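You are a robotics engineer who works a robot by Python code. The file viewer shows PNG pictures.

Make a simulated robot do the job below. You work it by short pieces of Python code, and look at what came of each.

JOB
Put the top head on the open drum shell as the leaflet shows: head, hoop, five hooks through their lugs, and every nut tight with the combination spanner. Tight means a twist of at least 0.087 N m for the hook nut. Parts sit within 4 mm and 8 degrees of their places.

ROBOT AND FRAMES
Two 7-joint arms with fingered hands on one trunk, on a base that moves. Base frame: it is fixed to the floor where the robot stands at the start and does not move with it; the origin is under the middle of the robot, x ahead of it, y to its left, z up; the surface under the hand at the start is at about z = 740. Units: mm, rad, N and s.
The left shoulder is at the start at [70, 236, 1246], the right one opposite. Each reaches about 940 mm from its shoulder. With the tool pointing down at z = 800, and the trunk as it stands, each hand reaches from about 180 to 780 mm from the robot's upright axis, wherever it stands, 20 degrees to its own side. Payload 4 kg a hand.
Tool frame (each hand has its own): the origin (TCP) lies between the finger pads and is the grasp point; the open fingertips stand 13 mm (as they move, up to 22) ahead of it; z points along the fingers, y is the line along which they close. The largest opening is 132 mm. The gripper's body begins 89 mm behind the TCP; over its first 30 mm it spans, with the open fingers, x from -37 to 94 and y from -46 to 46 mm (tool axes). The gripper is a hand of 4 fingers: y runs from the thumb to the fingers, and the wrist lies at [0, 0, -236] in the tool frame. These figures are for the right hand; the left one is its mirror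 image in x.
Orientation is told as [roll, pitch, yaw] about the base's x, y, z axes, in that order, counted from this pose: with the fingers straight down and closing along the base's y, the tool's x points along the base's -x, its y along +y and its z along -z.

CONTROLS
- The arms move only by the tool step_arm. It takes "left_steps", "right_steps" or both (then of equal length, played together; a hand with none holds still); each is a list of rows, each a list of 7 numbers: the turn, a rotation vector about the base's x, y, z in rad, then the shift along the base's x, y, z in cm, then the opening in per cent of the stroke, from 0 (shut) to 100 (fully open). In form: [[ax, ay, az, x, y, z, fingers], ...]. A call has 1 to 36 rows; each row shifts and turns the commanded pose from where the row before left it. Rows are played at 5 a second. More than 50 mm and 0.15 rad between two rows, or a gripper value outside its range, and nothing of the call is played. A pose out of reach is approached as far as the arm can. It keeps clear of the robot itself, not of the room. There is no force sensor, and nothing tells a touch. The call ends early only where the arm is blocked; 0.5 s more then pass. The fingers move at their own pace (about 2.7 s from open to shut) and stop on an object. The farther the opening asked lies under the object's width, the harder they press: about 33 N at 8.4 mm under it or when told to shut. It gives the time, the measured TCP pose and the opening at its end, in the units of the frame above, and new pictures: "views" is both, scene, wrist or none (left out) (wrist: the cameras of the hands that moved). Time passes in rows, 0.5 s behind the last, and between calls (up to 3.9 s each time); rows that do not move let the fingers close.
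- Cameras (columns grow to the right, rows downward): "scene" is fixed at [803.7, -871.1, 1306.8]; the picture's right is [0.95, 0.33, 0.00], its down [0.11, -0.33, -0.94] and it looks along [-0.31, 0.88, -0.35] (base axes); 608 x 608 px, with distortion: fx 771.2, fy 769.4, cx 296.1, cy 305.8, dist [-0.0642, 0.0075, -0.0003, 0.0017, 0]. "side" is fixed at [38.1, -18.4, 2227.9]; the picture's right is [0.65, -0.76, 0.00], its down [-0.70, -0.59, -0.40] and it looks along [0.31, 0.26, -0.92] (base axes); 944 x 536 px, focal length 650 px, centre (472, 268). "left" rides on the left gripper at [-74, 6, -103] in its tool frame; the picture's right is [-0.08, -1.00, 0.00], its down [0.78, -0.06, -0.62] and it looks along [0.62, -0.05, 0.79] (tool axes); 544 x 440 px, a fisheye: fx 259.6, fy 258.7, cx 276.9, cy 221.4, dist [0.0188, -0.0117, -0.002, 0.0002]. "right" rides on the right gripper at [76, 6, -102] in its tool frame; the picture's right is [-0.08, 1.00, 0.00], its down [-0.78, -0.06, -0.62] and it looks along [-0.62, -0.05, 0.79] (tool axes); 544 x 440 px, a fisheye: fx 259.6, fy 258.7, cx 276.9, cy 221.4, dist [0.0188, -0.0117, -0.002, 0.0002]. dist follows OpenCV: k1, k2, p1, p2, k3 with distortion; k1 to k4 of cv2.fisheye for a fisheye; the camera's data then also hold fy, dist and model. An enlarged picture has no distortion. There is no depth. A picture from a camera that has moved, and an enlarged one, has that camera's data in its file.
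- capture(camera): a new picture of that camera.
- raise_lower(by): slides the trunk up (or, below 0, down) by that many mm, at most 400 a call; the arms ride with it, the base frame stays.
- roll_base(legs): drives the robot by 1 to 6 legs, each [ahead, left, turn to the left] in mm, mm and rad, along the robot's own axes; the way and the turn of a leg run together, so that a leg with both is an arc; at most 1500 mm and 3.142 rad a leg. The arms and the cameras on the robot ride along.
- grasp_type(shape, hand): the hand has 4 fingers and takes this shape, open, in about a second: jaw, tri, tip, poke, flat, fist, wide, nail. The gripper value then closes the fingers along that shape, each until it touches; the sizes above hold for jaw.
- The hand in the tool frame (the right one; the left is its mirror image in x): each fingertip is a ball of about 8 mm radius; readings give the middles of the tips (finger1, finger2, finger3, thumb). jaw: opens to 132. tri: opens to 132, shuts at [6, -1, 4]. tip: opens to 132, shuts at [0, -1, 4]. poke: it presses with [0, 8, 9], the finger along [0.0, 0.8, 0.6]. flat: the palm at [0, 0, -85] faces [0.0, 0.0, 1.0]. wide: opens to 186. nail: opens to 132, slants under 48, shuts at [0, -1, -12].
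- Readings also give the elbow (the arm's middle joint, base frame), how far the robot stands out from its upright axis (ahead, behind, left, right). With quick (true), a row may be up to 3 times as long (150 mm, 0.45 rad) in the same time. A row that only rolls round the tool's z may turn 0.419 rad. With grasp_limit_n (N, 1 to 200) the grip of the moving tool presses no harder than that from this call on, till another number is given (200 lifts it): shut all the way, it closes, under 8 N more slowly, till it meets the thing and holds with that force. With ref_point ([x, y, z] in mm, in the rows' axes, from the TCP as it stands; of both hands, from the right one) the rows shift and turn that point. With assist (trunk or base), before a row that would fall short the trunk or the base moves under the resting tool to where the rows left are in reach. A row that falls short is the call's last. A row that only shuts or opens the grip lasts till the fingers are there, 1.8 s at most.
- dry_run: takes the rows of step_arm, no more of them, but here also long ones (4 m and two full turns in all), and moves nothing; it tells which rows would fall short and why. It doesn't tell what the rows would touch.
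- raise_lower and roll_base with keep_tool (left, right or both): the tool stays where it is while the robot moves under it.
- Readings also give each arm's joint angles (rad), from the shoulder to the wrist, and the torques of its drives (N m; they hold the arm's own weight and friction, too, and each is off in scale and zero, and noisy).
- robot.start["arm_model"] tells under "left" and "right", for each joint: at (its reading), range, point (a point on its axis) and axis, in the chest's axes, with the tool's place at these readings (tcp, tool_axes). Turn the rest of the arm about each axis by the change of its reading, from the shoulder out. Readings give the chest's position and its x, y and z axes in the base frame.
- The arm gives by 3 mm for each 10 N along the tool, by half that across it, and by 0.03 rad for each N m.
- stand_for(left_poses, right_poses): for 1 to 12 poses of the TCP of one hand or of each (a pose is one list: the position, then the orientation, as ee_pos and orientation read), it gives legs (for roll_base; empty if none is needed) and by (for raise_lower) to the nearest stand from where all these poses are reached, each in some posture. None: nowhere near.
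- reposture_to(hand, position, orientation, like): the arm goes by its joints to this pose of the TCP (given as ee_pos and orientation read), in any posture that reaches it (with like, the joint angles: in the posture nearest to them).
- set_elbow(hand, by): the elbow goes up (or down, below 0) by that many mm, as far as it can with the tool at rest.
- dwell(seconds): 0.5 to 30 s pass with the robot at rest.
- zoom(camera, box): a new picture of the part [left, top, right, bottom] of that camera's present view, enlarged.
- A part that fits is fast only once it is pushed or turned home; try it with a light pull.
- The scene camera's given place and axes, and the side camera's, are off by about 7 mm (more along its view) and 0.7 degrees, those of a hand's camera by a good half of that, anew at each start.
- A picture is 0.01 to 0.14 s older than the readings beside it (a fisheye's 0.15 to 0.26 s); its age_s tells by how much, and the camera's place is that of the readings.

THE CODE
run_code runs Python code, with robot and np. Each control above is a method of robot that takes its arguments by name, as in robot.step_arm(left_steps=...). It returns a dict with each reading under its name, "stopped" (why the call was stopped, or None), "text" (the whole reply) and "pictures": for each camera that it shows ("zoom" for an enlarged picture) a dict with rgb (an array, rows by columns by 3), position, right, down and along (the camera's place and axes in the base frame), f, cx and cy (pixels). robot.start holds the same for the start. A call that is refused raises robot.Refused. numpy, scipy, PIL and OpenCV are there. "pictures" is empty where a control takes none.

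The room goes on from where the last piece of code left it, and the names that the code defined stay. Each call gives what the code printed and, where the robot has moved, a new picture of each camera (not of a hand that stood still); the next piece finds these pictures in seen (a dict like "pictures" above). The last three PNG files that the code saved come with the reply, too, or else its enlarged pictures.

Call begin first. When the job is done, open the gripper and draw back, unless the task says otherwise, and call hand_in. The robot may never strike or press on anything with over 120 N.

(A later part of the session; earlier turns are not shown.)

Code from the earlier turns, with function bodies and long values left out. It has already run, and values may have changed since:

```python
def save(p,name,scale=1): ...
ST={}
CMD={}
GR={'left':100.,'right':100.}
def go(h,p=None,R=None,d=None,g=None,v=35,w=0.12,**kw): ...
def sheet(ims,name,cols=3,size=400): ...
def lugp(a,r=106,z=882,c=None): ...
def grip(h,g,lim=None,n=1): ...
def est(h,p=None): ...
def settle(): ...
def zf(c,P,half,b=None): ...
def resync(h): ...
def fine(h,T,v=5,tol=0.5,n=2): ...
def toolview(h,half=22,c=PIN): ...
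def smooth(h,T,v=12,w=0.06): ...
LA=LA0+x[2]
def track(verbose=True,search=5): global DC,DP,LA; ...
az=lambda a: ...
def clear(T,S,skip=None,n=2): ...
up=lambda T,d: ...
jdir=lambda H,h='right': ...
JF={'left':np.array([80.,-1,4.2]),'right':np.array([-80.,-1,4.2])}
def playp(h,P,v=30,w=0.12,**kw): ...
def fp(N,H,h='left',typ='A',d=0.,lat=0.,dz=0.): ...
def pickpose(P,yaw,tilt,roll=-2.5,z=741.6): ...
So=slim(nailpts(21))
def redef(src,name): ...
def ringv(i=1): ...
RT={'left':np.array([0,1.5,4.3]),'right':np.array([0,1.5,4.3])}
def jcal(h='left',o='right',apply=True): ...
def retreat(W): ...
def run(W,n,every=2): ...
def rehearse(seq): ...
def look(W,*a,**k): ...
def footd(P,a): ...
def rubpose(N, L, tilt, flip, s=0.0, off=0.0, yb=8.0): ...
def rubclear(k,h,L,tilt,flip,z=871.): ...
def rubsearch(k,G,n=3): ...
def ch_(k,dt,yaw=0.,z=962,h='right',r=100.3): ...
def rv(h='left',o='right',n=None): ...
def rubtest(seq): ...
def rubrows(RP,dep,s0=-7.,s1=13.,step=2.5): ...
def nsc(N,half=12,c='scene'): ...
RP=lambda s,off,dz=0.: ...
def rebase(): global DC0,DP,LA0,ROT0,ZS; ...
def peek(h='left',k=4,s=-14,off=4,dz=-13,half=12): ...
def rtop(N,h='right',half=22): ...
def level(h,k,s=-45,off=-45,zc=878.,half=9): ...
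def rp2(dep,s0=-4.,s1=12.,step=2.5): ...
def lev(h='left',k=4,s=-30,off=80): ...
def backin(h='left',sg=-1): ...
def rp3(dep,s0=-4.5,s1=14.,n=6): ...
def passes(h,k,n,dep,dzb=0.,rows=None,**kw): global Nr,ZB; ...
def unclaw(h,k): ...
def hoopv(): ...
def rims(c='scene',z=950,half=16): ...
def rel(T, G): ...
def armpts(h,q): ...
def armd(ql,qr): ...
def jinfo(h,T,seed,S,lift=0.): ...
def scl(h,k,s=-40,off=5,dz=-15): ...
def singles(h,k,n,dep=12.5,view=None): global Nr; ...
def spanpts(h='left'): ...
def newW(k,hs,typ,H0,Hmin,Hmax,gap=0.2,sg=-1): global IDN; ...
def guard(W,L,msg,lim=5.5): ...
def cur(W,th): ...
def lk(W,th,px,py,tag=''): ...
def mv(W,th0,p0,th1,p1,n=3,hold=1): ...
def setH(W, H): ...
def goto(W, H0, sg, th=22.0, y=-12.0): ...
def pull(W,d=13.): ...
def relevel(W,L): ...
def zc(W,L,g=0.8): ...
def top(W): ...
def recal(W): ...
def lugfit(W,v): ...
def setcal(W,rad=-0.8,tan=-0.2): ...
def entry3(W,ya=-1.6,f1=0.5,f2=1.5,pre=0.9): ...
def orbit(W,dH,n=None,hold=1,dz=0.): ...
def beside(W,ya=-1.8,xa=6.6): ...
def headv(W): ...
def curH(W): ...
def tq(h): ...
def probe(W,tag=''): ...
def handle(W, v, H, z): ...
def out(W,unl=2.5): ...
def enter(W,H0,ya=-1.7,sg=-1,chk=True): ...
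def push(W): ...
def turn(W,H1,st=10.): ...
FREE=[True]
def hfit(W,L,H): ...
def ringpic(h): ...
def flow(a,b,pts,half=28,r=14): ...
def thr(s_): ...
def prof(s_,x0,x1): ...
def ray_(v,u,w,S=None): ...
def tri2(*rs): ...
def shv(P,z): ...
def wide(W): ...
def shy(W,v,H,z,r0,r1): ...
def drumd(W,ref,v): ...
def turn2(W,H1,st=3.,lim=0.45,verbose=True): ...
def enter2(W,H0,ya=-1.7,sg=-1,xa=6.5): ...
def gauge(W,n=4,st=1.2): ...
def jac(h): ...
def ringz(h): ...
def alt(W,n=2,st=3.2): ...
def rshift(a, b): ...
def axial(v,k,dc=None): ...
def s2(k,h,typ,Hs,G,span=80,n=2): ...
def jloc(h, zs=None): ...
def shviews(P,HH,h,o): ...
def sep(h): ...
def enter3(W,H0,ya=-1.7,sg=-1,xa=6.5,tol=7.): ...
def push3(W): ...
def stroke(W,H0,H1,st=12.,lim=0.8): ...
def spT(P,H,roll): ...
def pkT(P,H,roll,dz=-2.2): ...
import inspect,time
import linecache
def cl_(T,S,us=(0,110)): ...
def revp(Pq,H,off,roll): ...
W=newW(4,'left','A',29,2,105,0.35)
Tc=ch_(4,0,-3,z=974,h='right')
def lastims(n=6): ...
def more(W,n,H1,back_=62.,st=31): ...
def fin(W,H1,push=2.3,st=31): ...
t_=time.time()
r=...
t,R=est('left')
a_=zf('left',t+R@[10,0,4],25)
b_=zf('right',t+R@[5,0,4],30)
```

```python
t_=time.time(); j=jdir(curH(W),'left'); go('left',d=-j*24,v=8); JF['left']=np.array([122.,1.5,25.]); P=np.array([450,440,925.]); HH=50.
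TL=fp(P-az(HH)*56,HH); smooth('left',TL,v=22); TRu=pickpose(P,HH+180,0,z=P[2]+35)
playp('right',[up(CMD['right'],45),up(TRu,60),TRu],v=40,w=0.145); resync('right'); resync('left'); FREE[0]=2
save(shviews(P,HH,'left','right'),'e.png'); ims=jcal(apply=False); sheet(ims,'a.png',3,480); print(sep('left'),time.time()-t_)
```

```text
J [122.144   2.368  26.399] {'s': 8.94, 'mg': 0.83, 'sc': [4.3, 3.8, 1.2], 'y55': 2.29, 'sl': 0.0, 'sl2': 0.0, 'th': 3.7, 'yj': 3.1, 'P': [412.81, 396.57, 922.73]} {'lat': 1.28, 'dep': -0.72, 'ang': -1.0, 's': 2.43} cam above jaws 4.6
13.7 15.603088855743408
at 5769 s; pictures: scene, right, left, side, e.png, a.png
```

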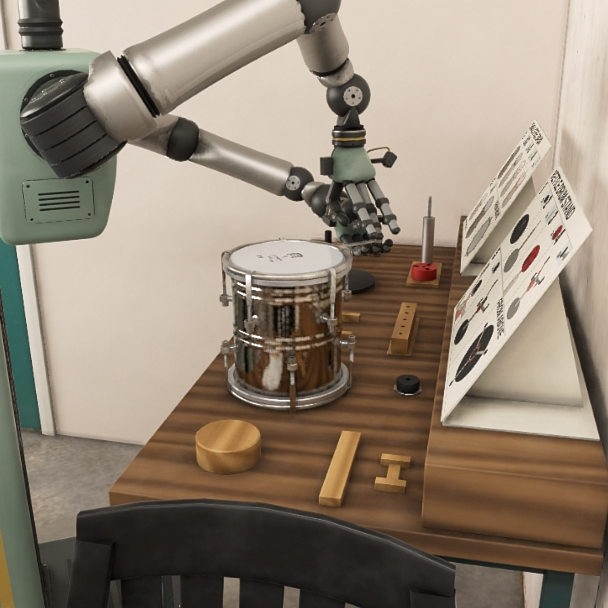

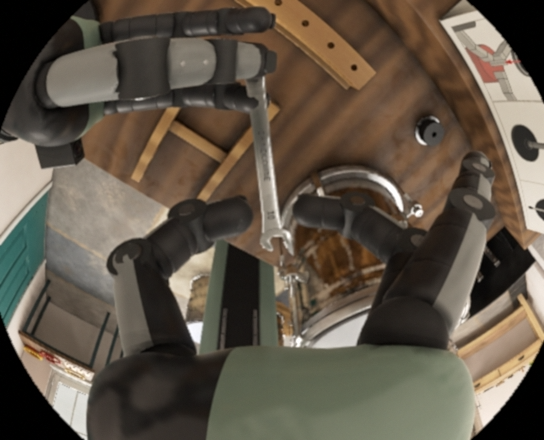

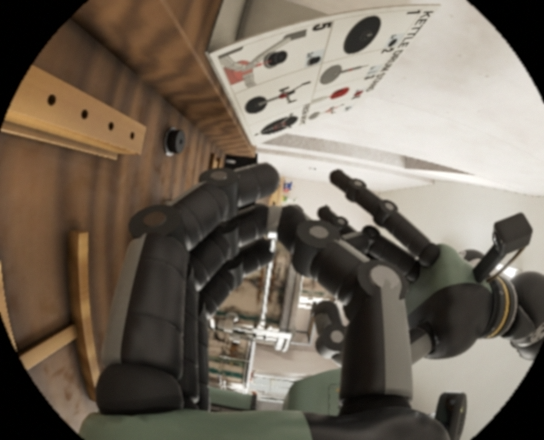

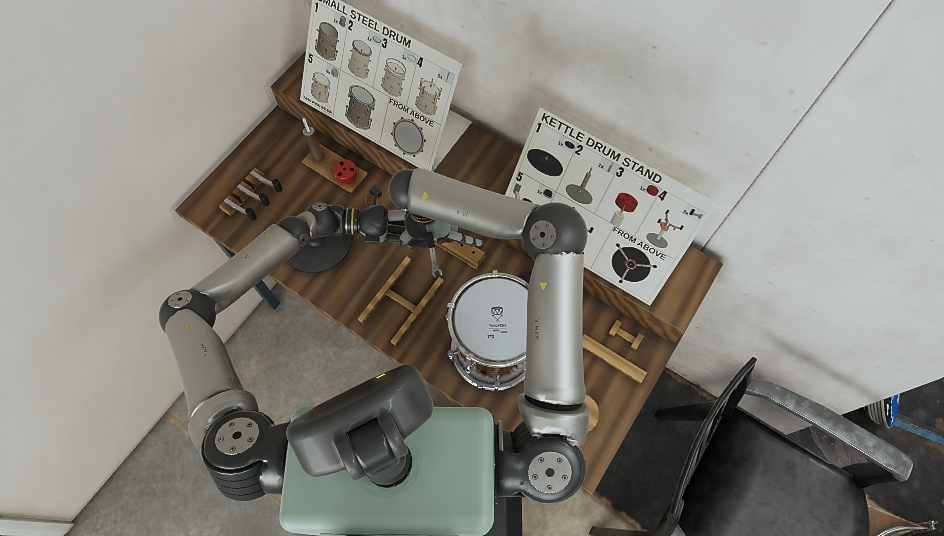

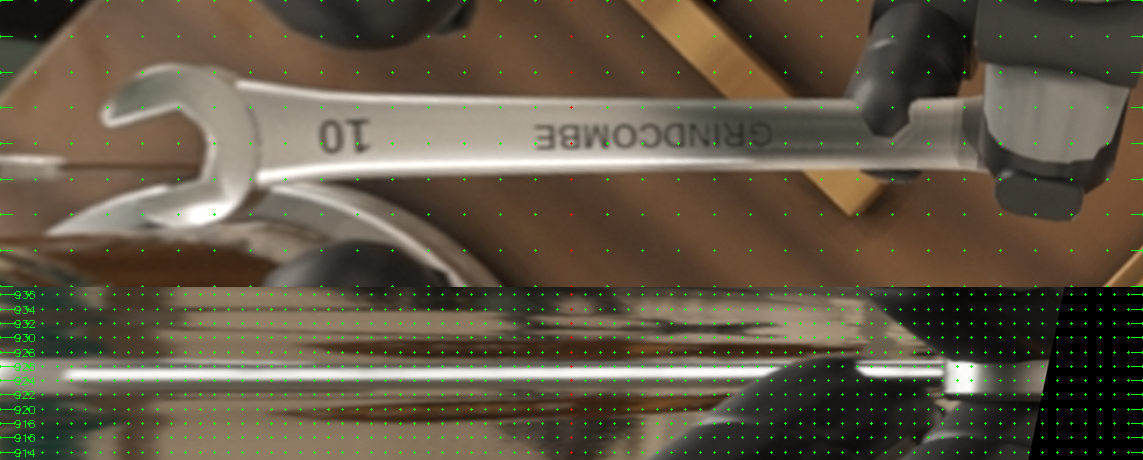

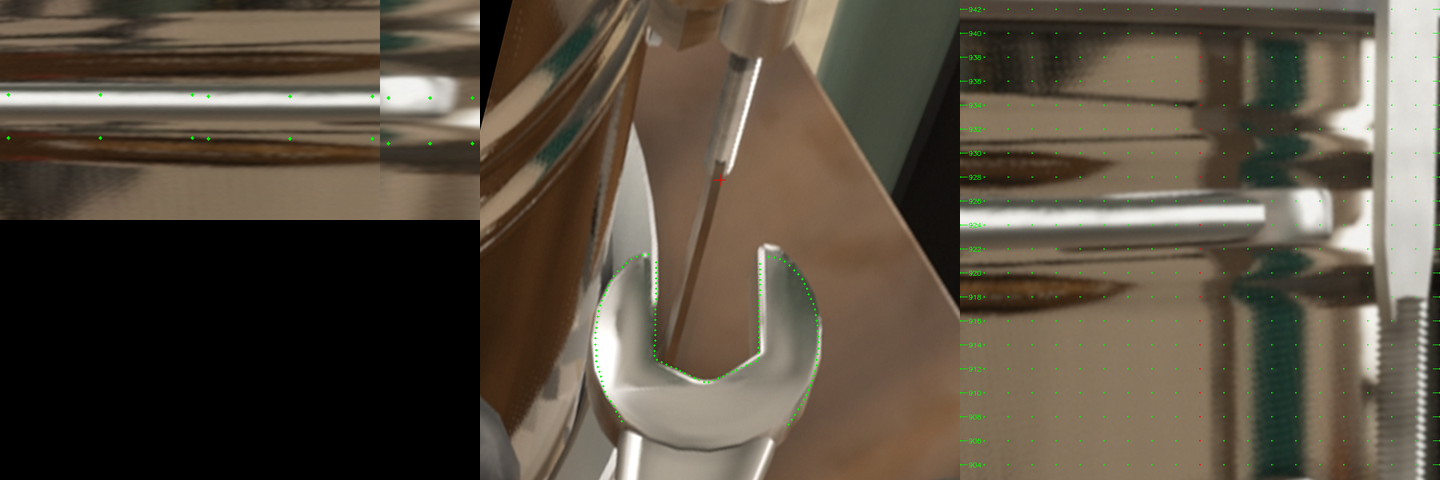

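```python
t_=time.time(); P=P+az(HH+90)*1.3; P[2]=924.7; TRh=pickpose(P,HH+180,0,z=P[2]-1.2)
smooth('right',up(TRh,8),v=12); print(fine('right',TRh,v=4,n=1)); grip('right',0,5,n=3); settle(); w=ST['right_grip_width']; print(w); assert 1.2<w<5.5
b_=toolview('right',22,(0,0,0)); grip('left',4); settle(); print(ST['right_grip_width'],sep('left')); grip('left',10); settle(); print(ST['right_grip_width'],sep('left'))
RG=P+az(HH)*68; sheet([b_]+ringv(),'a.png',3,500); print(time.time()-t_)
```

```text
[ 1.255  0.974 -0.86 ]
3.5
3.3 20.9
3.3 30.200000000000003
tip-RG -1.5 -0.7 -14.0
tip-RG -1.5 -1.8 16.2
20.48912262916565
at 5778 s; pictures: scene, right, left, side, a.png
```

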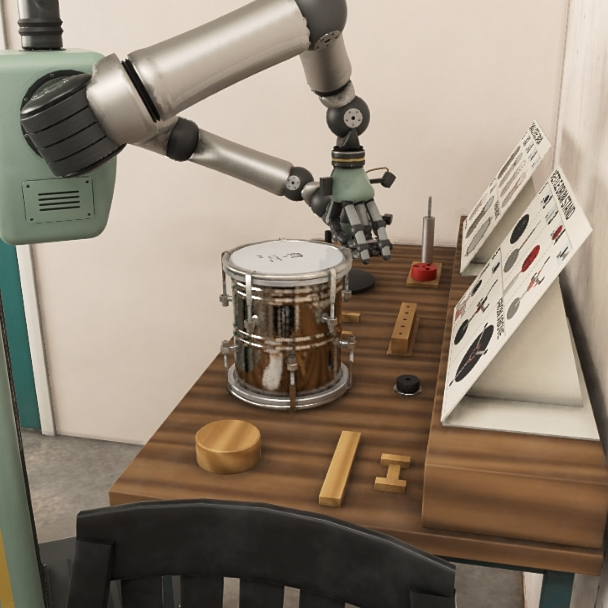

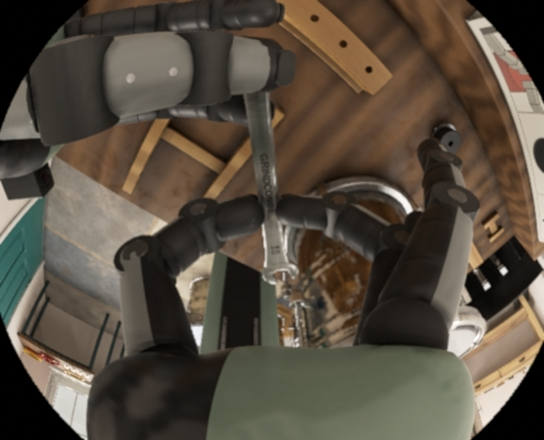

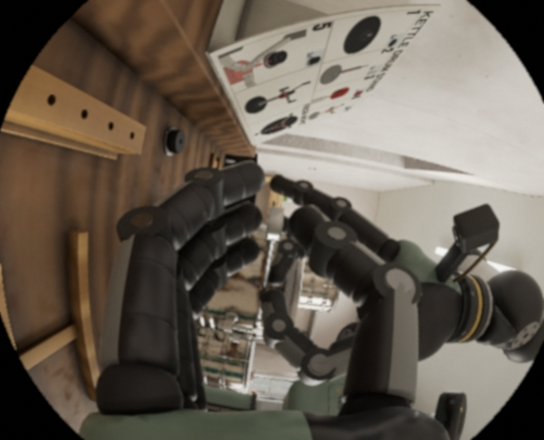

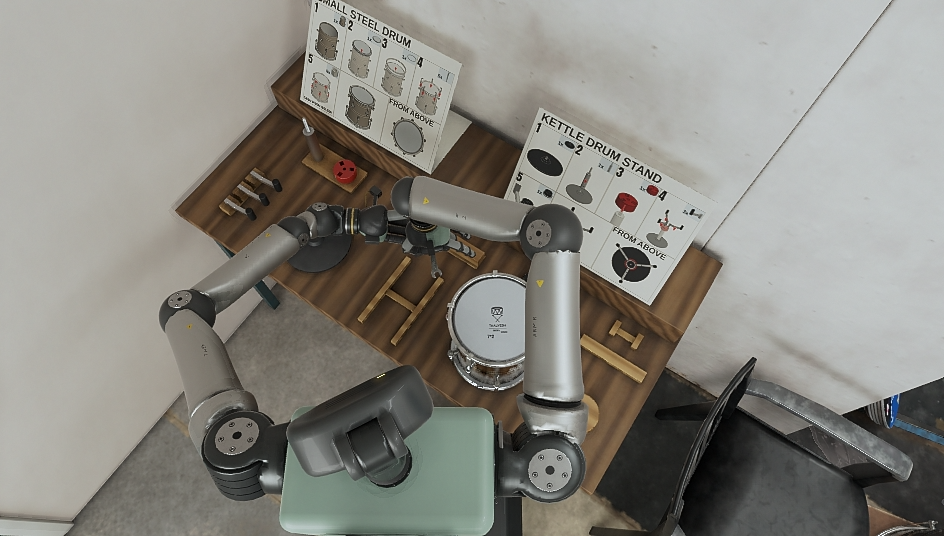

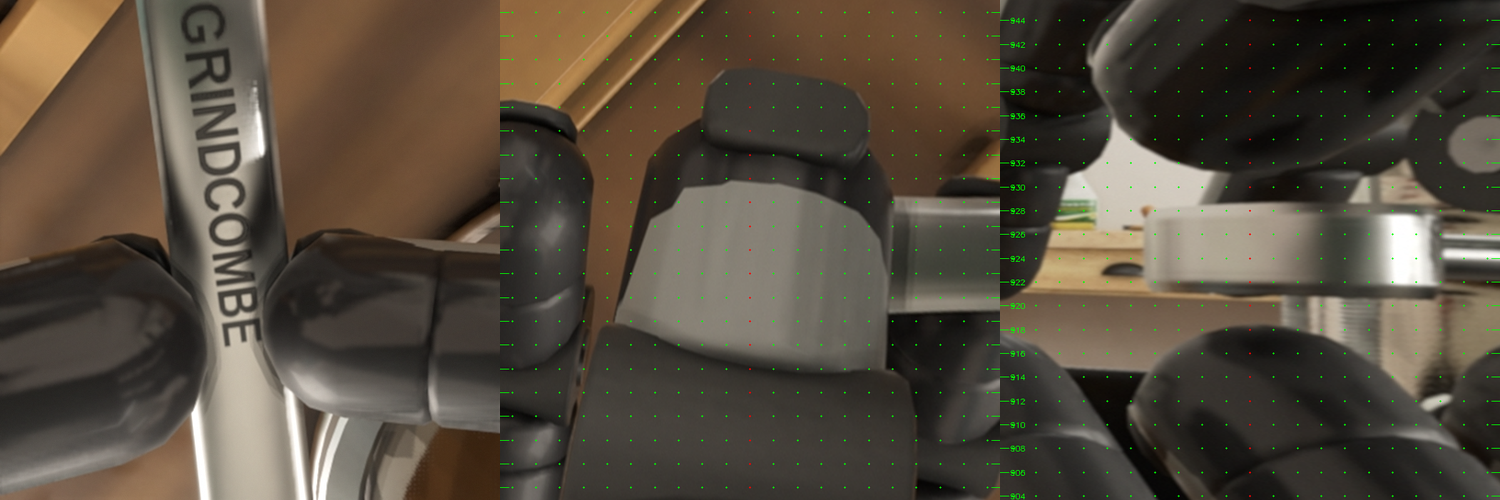

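```python
t_=time.time(); rc=CMD['left'][0]+CMD['left'][1]@RT['left']+az(HH+90)*2.6-az(HH)*0.3; JF['left']=np.array([124,-1.5,1.]); TLh=fp(rc-124*az(HH),HH)
smooth('left',TLh,v=4,w=0.04); settle(); RG=P+az(HH)*67; sheet(ringv(),'a.png',2,700); print(time.time()-t_)
```

```text
tip-RG 2.1 3.1 -14.6
tip-RG 1.2 1.5 15.7
8.312677145004272
at 5781 s; pictures: scene, left, side, a.png
```

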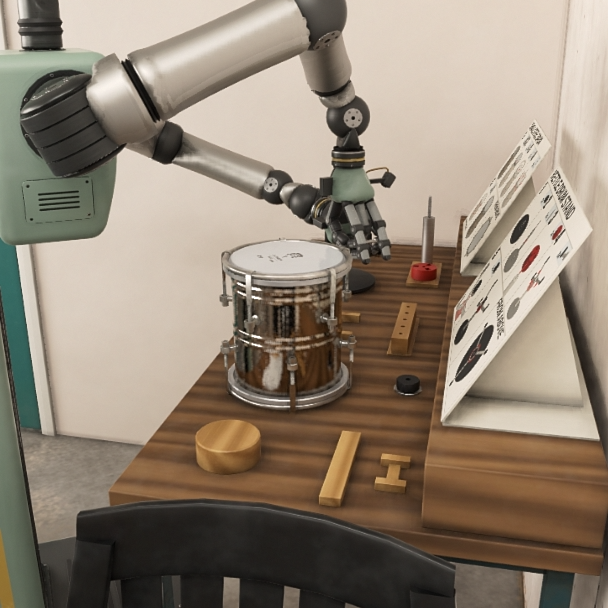

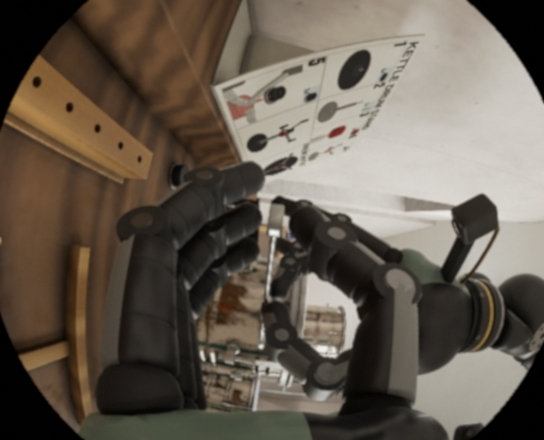

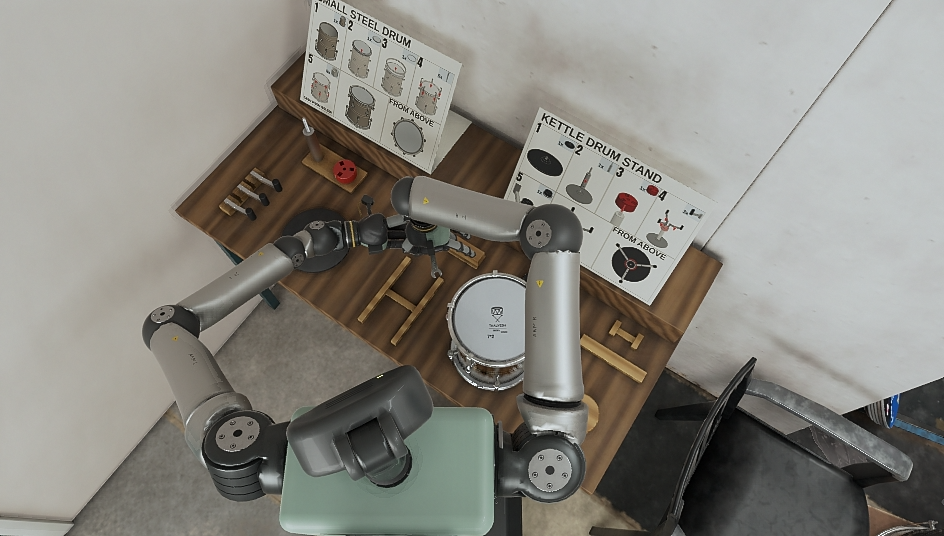

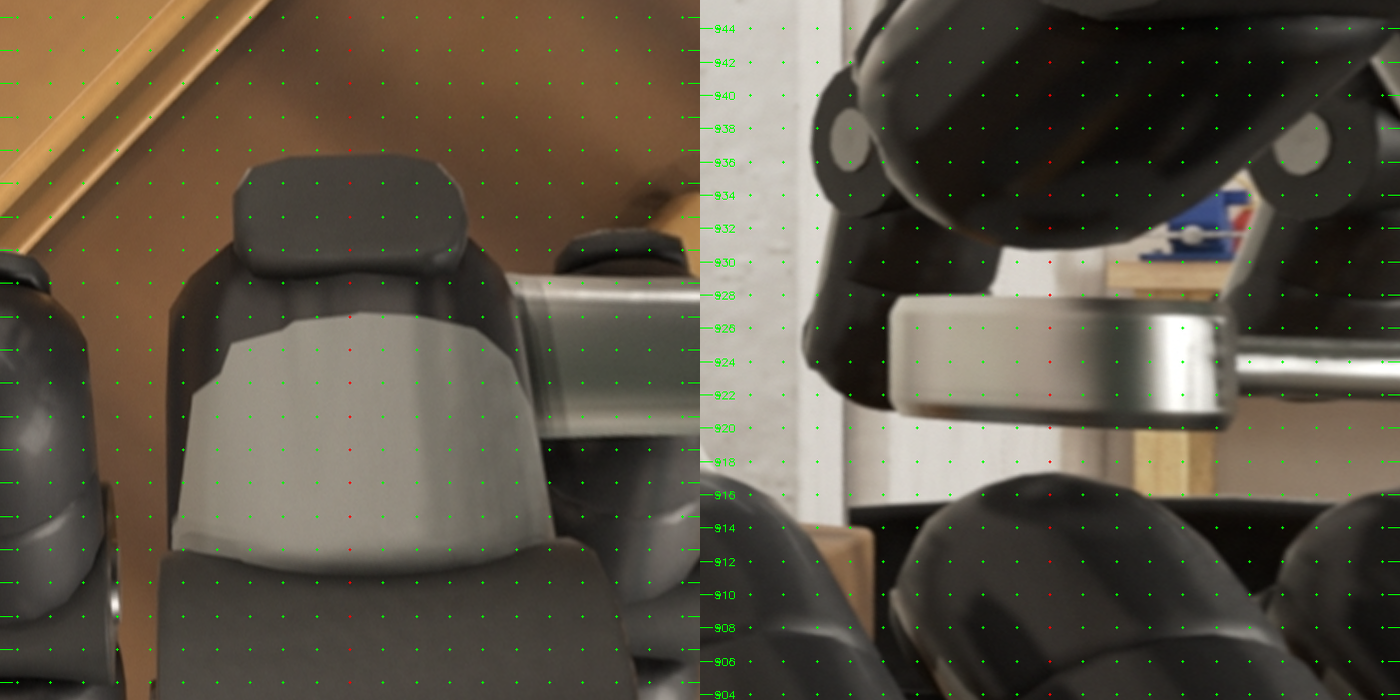

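```python
t_=time.time(); grip('left',0,4,n=3); settle(); print('sep',sep('left')); assert 15<sep('left')<20
grip('right',6.5); grip('right',14); smooth('right',up(CMD['right'],38),v=16); FREE[0]=2; resync('left'); JF['left'][1]=-4; ims=jcal()
playp('right',[up(CMD['right'],70),up(Tc,50),up(Tc,10)],v=40,w=0.145); smooth('right',Tc,v=6)
track(); tw=W['turned']; W=newW(4,'left','A',41,2,105,0.0); W.update(zb=0,low=0,ang0=-0.5,turned=tw,lugmax=1.8,H1=100.); smooth('left',fp(W['N']+az(65)*38,30),v=20); resync('right'); resync('left')
ims=jcal(); ims.append(setcal(W)); sheet(ims,'a.png',4,350); print(sep('left'), time.time()-t_)
```

```text
sep 18.0
J [128.093   0.951   1.973] {'s': 8.62, 'mg': 0.0, 'sc': [2.2, 4.6, 2.2], 'y55': 1.44, 'sl': 0.0, 'sl2': 0.0, 'th': 3.7, 'yj': 1.75, 'P': [411.52, 399.55, 920.53]} {'lat': 0.08, 'dep': -4.24, 'ang': 0.0, 's': 2.24} cam above jaws 10.5
drum [408.553 221.396  -1.765] change [-0.07  -0.054  0.054] res 0.14 [0.76, 0.8, 0.95]
J [123.532  -2.34    3.847] {'s': 9.76, 'mg': 4.69, 'sc': [4.3, 3.3, 2.5], 'y55': -0.66, 'sl': 0.0, 'sl2': 0.0, 'th': 3.7, 'yj': -1.55, 'P': [381.36, 350.52, 881.08]} {'lat': 2.0, 'dep': 0.0, 'ang': 2.0, 's': 2.69} cam above jaws 2.0
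lug [-0.8   1.44  0.  ] 2.16 cal [-0.3   0.79  0.  ]
18.0 29.600123167037964
at 5794 s; pictures: scene, right, left, side, a.png
```

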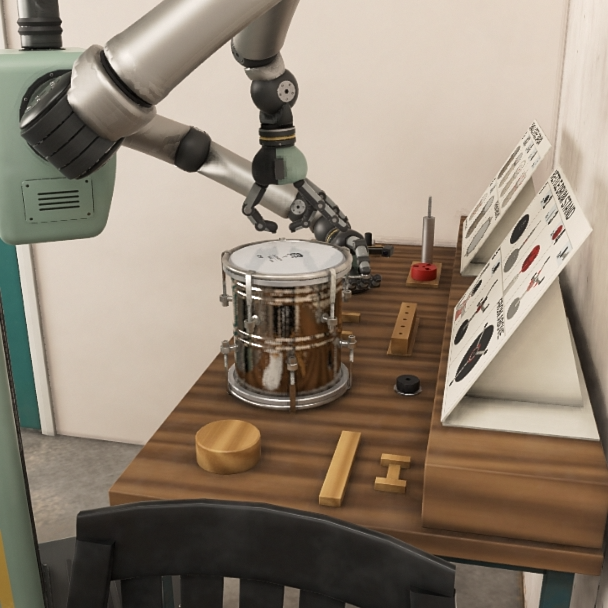

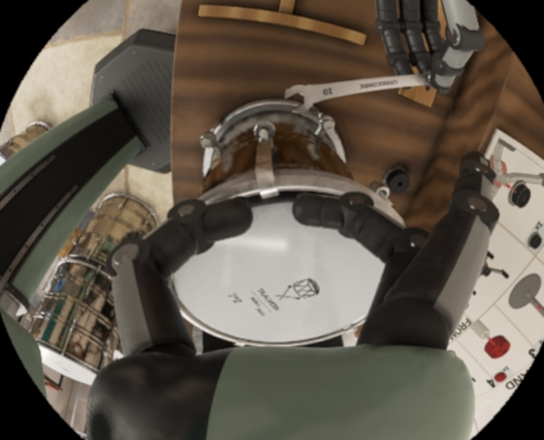

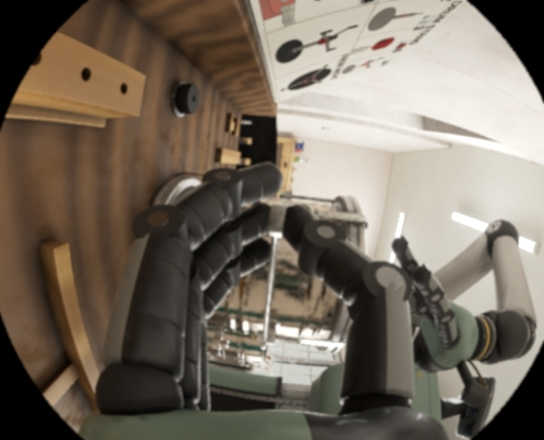

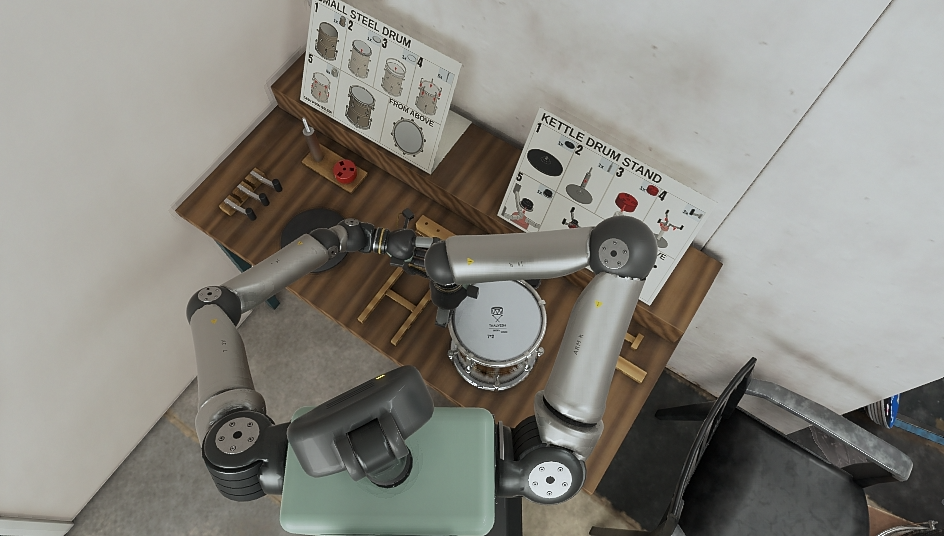

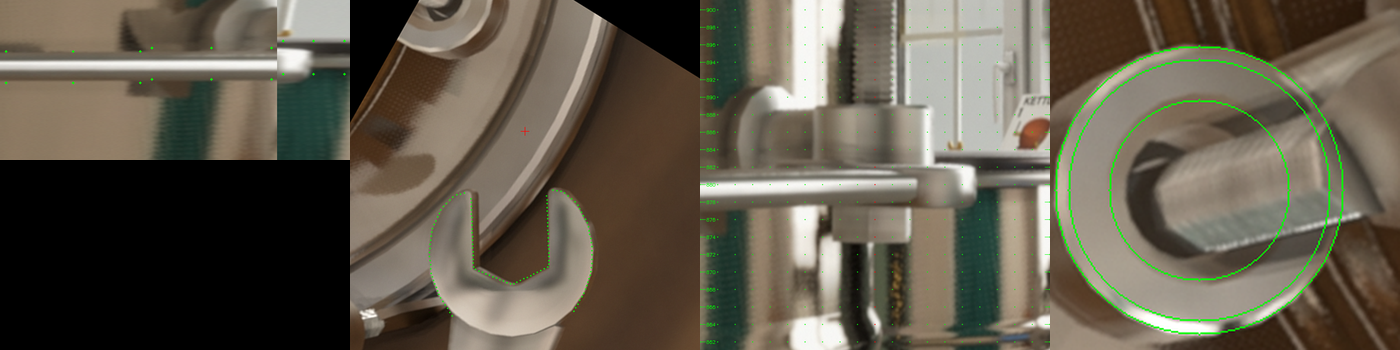

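```python
t_=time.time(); JF['left'][1]=-1.3; r=stroke(W,41.,105.,st=33,lim=1.4)
if r[1]=='end' and sep('left')>15: r=more(W,1,105.,63.,33)
lastims(); print(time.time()-t_,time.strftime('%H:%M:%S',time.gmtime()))
```

```text
off cmd [  7. -12.] tip 7.3 -11.9 e -0.5 -0.3 u -0.1 0.1 z 876.0(7.7) a 0.0 s 2.3 ph 19(2.2,0.6)
dy -1.0 dz -0.6 [124.   -2.3   3.8] sep 18.0
beside cmd [ 6.8 -4.7] tip 7.0 -5.2 e -0.3 -1.1 u -0.1 0.1 z 875.5(7.3) a 0.0 s 2.3 ph 55(3.6,1.1)
beside cmd [ 6.5 -1.4] tip 6.9 -2.5 e 0.4 -0.7 u 0.7 0.6 z 875.6(7.7) a 0.0 s 2.1 ph 59(3.2,0.9)
dH 1.3 2
sq cmd [ 4.  -0.4] tip 2.4 -2.6 e -3.2 -0.6 u 0.6 0.8 z 876.1(3.3) a -3.0 s 1.5 ph 56(1.5,0.2)
in cmd [4.6 1.6] tip 2.0 -1.0 e -3.3 0.2 u 0.7 0.7 z 877.8(3.6) a -3.0 s 1.3 ph 54(2.3,0.1)
in cmd [4.6 3.6] tip 3.3 1.0 e -2.0 0.7 u 0.7 0.7 z 873.7(3.2) a 0.5 s 1.2 ph 23(1.7,0.1)
Traceback (most recent call last):
  File "code706", line 23, in enter3
    L=lk(W,0,5.5,ya,'sq'); return push3(W)
                                  ~~~~~^^^
  File "code706", line 27, in push3
    p=cur(W,0); zc(W,L,0.4); st=2.0 if ty<0 and not bad else 1.3 if bad else min(2.8,6.3-ty); mv(W,0,p,0,p+[0.6 if i==0 else 0.05,st],2,0); t0=ty; L=lk(W,0,5.3,max(ty+1.5,-1),'in'); tx,ty=L['tip']
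                                                                                                                                                     ~~^^^^^^^^^^^^^^^^^^^^^^^^^^^^^
  File "code626", line 4, in lk
    L=look(W,th,px,py); guard(W,L,tag); W['L']=L; print(tag,'cmd',cur(W,th).round(1),lp(L)); return L
                        ~~~~~^^^^^^^^^
  File "code463", line 15, in halt
    sheet(list(ims),'c.png',2,600); raise RuntimeError(msg)
                                    ^^^^^^^^^^^^^^^^^^^^^^^
RuntimeError: guard in | tip 4.4 5.1 e -0.9 2.7 u 0.7 0.6 z 874.7(3.6) a 7.0 s 0.9 ph 17(2.4,0.3) lug [ 0.13  -0.893] fy [ 5.6  5.2  7.2 -9.5]
at 5804 s; pictures: scene, left, side, c.png
```

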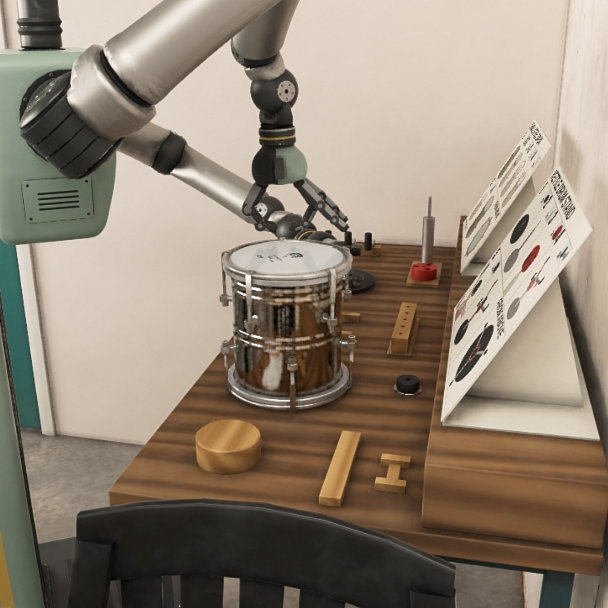

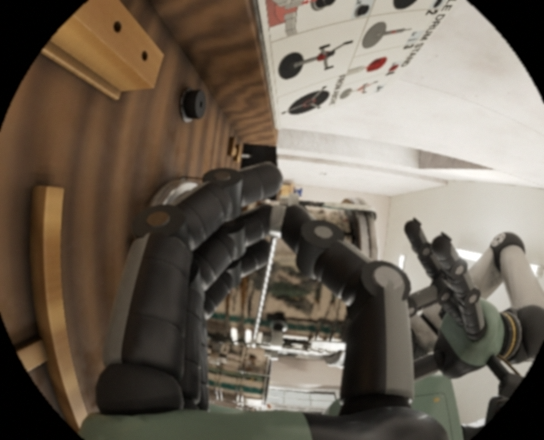

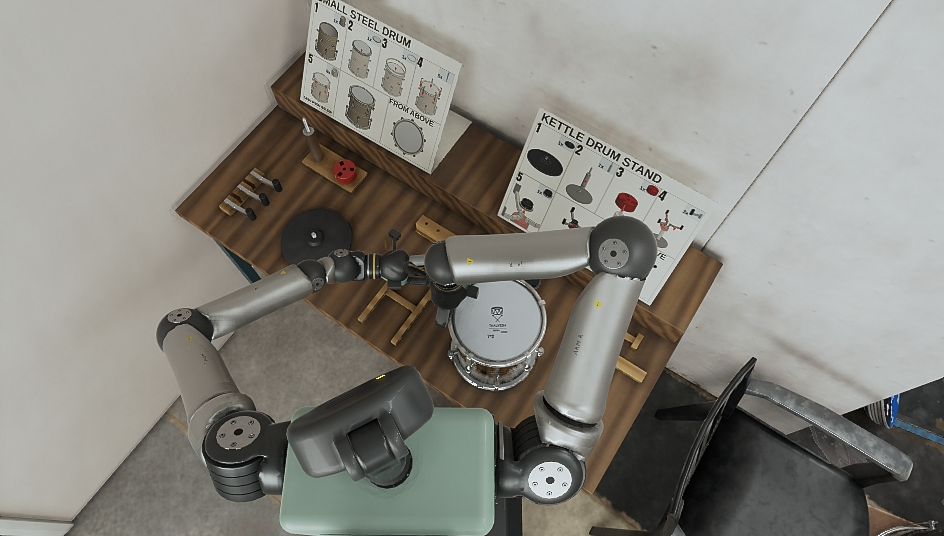

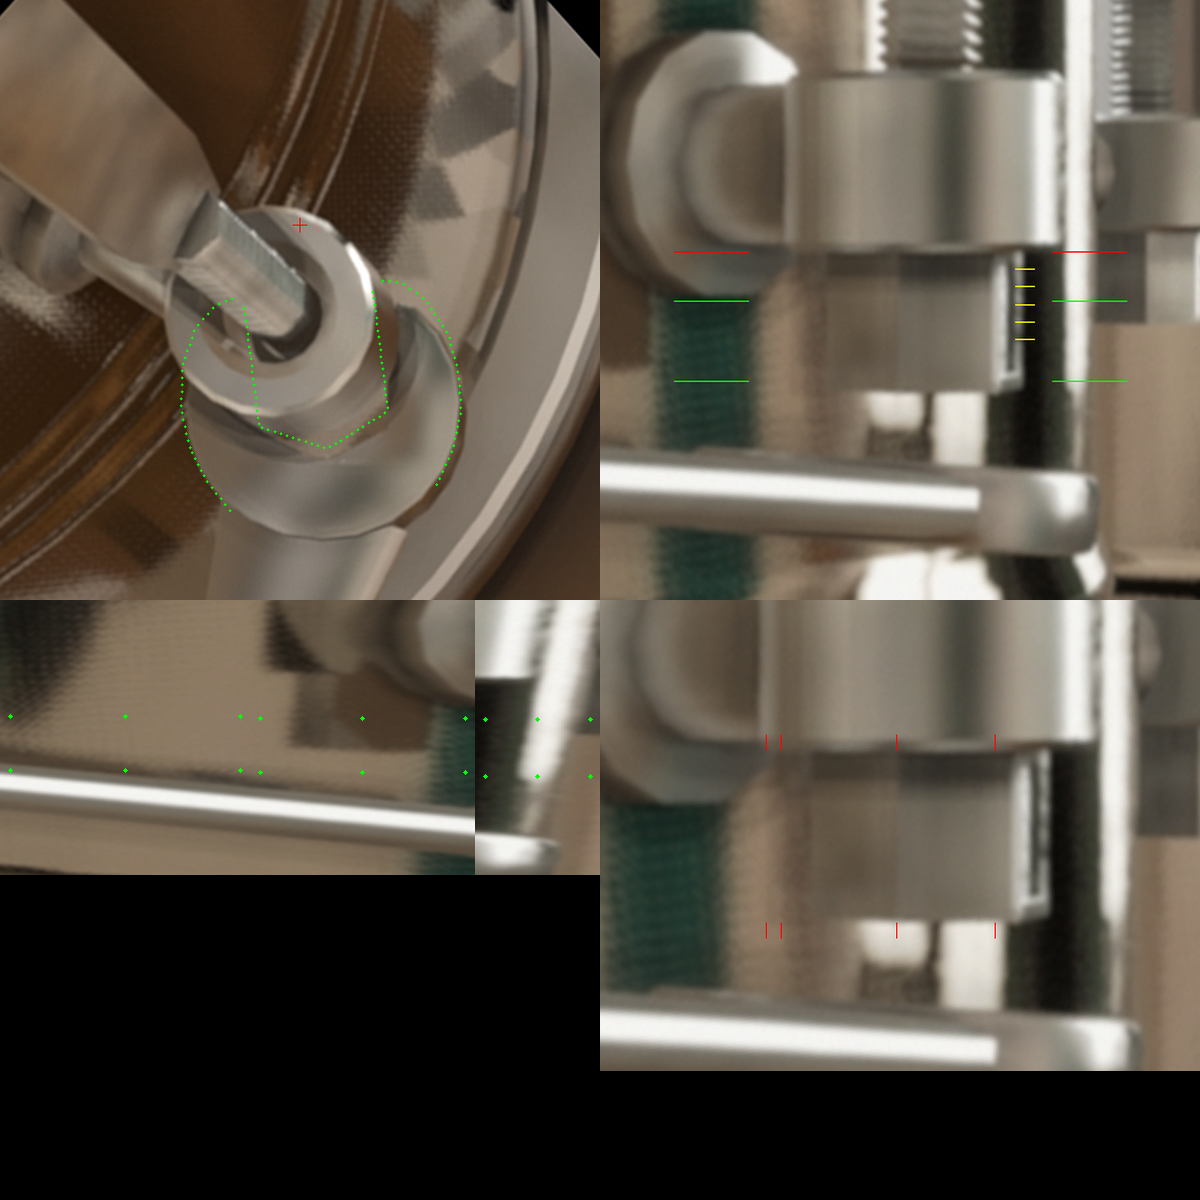

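```python
t_=time.time(); j=jdir(curH(W),'left'); go('left',d=-j*28,v=8); JF['left']=np.array([123.,8.5,3.]); P=np.array([450,440,925.]); HH=50.
TL=fp(P-az(HH)*56,HH); smooth('left',TL,v=22); TRu=pickpose(P,HH+180,0,z=P[2]+35)
playp('right',[up(CMD['right'],45),up(TRu,60),TRu],v=40,w=0.145); resync('right'); resync('left'); FREE[0]=2
save(shviews(P,HH,'left','right'),'e.png'); print(sep('left'),time.time()-t_)
for s in (58,70):
  print(s,[(d,)+tuple(clear(pickpose(lugp(LA[4],105.8,875)+az(LA[4]+d)*s,LA[4]+d+180,0,z=875.),So,n=1)[0][:2]) for d in (-70,-55,-40,-25,-10,20,40,55,70,85)])
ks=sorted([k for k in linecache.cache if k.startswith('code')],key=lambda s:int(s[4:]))
import re
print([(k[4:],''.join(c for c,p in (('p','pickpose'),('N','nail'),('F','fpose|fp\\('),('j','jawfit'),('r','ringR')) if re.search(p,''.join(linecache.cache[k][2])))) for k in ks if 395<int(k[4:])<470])
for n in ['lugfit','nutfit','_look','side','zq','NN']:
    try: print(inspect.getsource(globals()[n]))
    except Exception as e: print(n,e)
```

```text
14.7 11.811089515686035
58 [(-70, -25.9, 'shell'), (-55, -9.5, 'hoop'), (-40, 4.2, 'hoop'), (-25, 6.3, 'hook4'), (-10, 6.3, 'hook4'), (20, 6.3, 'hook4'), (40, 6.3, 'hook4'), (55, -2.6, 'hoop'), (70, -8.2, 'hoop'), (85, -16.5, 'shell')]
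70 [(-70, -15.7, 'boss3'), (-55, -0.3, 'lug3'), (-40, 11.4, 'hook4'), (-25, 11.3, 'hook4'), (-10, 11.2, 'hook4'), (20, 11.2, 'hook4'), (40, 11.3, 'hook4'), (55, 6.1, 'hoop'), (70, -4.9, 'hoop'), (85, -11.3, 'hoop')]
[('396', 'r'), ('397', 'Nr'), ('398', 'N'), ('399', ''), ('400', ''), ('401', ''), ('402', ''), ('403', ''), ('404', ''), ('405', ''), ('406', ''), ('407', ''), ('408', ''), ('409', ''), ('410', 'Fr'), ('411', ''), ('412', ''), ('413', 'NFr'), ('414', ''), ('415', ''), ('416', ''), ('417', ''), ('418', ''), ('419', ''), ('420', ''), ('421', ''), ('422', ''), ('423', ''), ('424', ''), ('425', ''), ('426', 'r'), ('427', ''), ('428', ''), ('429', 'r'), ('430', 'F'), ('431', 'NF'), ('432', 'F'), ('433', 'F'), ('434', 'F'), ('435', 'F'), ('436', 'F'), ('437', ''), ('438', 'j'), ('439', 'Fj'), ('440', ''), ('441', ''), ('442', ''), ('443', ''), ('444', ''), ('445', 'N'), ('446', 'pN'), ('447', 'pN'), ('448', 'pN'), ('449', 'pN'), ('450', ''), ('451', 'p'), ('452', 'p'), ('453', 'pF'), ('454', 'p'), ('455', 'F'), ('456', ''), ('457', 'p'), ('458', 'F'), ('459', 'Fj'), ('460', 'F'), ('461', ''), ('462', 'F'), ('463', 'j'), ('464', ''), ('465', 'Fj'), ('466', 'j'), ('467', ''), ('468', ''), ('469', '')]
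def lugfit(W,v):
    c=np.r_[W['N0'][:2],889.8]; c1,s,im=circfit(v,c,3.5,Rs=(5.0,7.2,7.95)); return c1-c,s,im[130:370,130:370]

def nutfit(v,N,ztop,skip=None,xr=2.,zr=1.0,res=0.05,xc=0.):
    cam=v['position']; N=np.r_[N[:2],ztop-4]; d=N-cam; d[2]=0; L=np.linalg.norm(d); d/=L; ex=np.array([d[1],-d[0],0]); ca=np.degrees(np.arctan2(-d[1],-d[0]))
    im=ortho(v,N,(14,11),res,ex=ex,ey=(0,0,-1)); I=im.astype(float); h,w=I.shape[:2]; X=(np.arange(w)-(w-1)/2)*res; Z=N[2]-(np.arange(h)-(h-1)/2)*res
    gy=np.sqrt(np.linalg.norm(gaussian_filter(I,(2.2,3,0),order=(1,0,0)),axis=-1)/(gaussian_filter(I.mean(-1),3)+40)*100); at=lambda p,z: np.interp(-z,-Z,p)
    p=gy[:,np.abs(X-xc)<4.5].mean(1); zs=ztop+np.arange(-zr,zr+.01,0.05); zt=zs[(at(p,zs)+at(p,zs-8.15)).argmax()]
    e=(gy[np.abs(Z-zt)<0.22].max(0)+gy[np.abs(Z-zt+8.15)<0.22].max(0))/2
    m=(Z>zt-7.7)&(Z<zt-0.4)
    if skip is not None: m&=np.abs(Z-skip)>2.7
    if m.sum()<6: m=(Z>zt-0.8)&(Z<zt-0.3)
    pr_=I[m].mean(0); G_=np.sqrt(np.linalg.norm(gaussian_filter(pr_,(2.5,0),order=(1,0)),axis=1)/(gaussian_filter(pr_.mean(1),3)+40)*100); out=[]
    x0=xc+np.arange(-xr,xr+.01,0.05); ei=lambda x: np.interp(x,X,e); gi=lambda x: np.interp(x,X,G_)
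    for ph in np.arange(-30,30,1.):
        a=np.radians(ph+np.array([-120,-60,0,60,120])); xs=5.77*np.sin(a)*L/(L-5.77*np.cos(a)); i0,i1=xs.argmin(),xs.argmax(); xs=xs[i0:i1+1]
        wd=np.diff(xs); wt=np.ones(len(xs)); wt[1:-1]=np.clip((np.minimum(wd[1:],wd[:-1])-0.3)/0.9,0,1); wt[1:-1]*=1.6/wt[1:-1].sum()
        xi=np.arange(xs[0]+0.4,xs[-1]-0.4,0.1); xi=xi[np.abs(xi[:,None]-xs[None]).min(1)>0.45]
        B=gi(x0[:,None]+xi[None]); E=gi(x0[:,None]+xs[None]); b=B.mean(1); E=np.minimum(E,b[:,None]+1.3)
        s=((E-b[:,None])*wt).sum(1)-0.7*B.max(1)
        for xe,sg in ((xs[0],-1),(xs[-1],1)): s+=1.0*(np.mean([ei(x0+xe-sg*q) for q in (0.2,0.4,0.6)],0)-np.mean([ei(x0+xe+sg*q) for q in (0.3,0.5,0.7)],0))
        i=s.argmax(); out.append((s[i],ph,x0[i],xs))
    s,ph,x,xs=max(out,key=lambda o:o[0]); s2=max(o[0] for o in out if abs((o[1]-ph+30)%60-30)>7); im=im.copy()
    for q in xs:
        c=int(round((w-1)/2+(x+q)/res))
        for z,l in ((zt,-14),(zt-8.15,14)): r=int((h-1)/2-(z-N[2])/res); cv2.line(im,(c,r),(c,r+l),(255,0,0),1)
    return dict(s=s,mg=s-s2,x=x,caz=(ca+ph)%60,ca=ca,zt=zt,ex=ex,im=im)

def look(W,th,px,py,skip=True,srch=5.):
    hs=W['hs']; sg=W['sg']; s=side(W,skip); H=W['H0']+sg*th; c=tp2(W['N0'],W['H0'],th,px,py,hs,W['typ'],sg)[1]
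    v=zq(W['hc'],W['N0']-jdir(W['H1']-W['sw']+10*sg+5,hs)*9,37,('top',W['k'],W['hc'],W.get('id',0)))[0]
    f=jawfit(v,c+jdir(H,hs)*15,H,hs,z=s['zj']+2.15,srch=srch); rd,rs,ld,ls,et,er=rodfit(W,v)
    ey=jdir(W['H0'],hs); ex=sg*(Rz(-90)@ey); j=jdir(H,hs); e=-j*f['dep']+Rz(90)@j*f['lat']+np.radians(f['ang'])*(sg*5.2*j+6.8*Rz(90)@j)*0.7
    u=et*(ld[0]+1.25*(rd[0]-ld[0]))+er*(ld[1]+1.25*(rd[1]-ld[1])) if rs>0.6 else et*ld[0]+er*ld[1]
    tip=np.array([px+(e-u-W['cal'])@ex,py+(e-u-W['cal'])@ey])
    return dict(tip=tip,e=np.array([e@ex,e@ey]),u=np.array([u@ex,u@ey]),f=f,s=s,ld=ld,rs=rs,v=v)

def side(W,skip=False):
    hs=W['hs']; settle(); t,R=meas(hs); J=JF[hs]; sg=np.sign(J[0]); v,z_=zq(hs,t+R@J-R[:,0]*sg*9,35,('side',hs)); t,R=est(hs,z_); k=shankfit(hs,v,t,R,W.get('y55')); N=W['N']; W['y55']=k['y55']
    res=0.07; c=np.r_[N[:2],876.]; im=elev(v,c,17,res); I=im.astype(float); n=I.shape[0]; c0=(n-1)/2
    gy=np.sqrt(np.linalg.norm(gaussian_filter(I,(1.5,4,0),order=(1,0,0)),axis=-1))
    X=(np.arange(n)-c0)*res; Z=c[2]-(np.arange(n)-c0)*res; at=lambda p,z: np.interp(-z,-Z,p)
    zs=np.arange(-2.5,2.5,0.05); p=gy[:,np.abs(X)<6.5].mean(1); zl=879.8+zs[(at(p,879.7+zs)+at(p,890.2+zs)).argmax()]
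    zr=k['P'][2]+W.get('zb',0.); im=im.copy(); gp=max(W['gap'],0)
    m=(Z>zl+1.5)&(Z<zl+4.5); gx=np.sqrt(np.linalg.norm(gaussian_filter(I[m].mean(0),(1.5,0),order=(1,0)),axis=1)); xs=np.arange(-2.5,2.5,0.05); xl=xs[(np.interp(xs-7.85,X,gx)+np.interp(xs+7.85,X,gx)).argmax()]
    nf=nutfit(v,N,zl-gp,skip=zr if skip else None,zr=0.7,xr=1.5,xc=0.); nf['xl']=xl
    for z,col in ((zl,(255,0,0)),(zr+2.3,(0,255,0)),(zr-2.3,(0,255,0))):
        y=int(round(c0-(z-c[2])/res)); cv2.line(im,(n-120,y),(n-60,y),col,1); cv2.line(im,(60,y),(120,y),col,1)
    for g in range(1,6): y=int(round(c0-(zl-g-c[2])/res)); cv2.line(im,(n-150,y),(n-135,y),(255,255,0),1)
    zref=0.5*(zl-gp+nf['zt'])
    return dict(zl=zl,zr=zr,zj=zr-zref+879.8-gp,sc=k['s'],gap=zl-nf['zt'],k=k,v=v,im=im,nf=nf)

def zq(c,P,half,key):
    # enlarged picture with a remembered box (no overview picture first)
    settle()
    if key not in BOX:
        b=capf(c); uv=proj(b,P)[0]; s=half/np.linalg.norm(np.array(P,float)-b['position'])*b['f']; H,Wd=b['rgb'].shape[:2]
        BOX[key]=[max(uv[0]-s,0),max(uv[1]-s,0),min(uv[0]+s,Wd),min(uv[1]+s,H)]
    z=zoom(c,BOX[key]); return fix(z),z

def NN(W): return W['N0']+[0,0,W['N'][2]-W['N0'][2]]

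at 5811 s; pictures: scene, right, left, side, e.png
```

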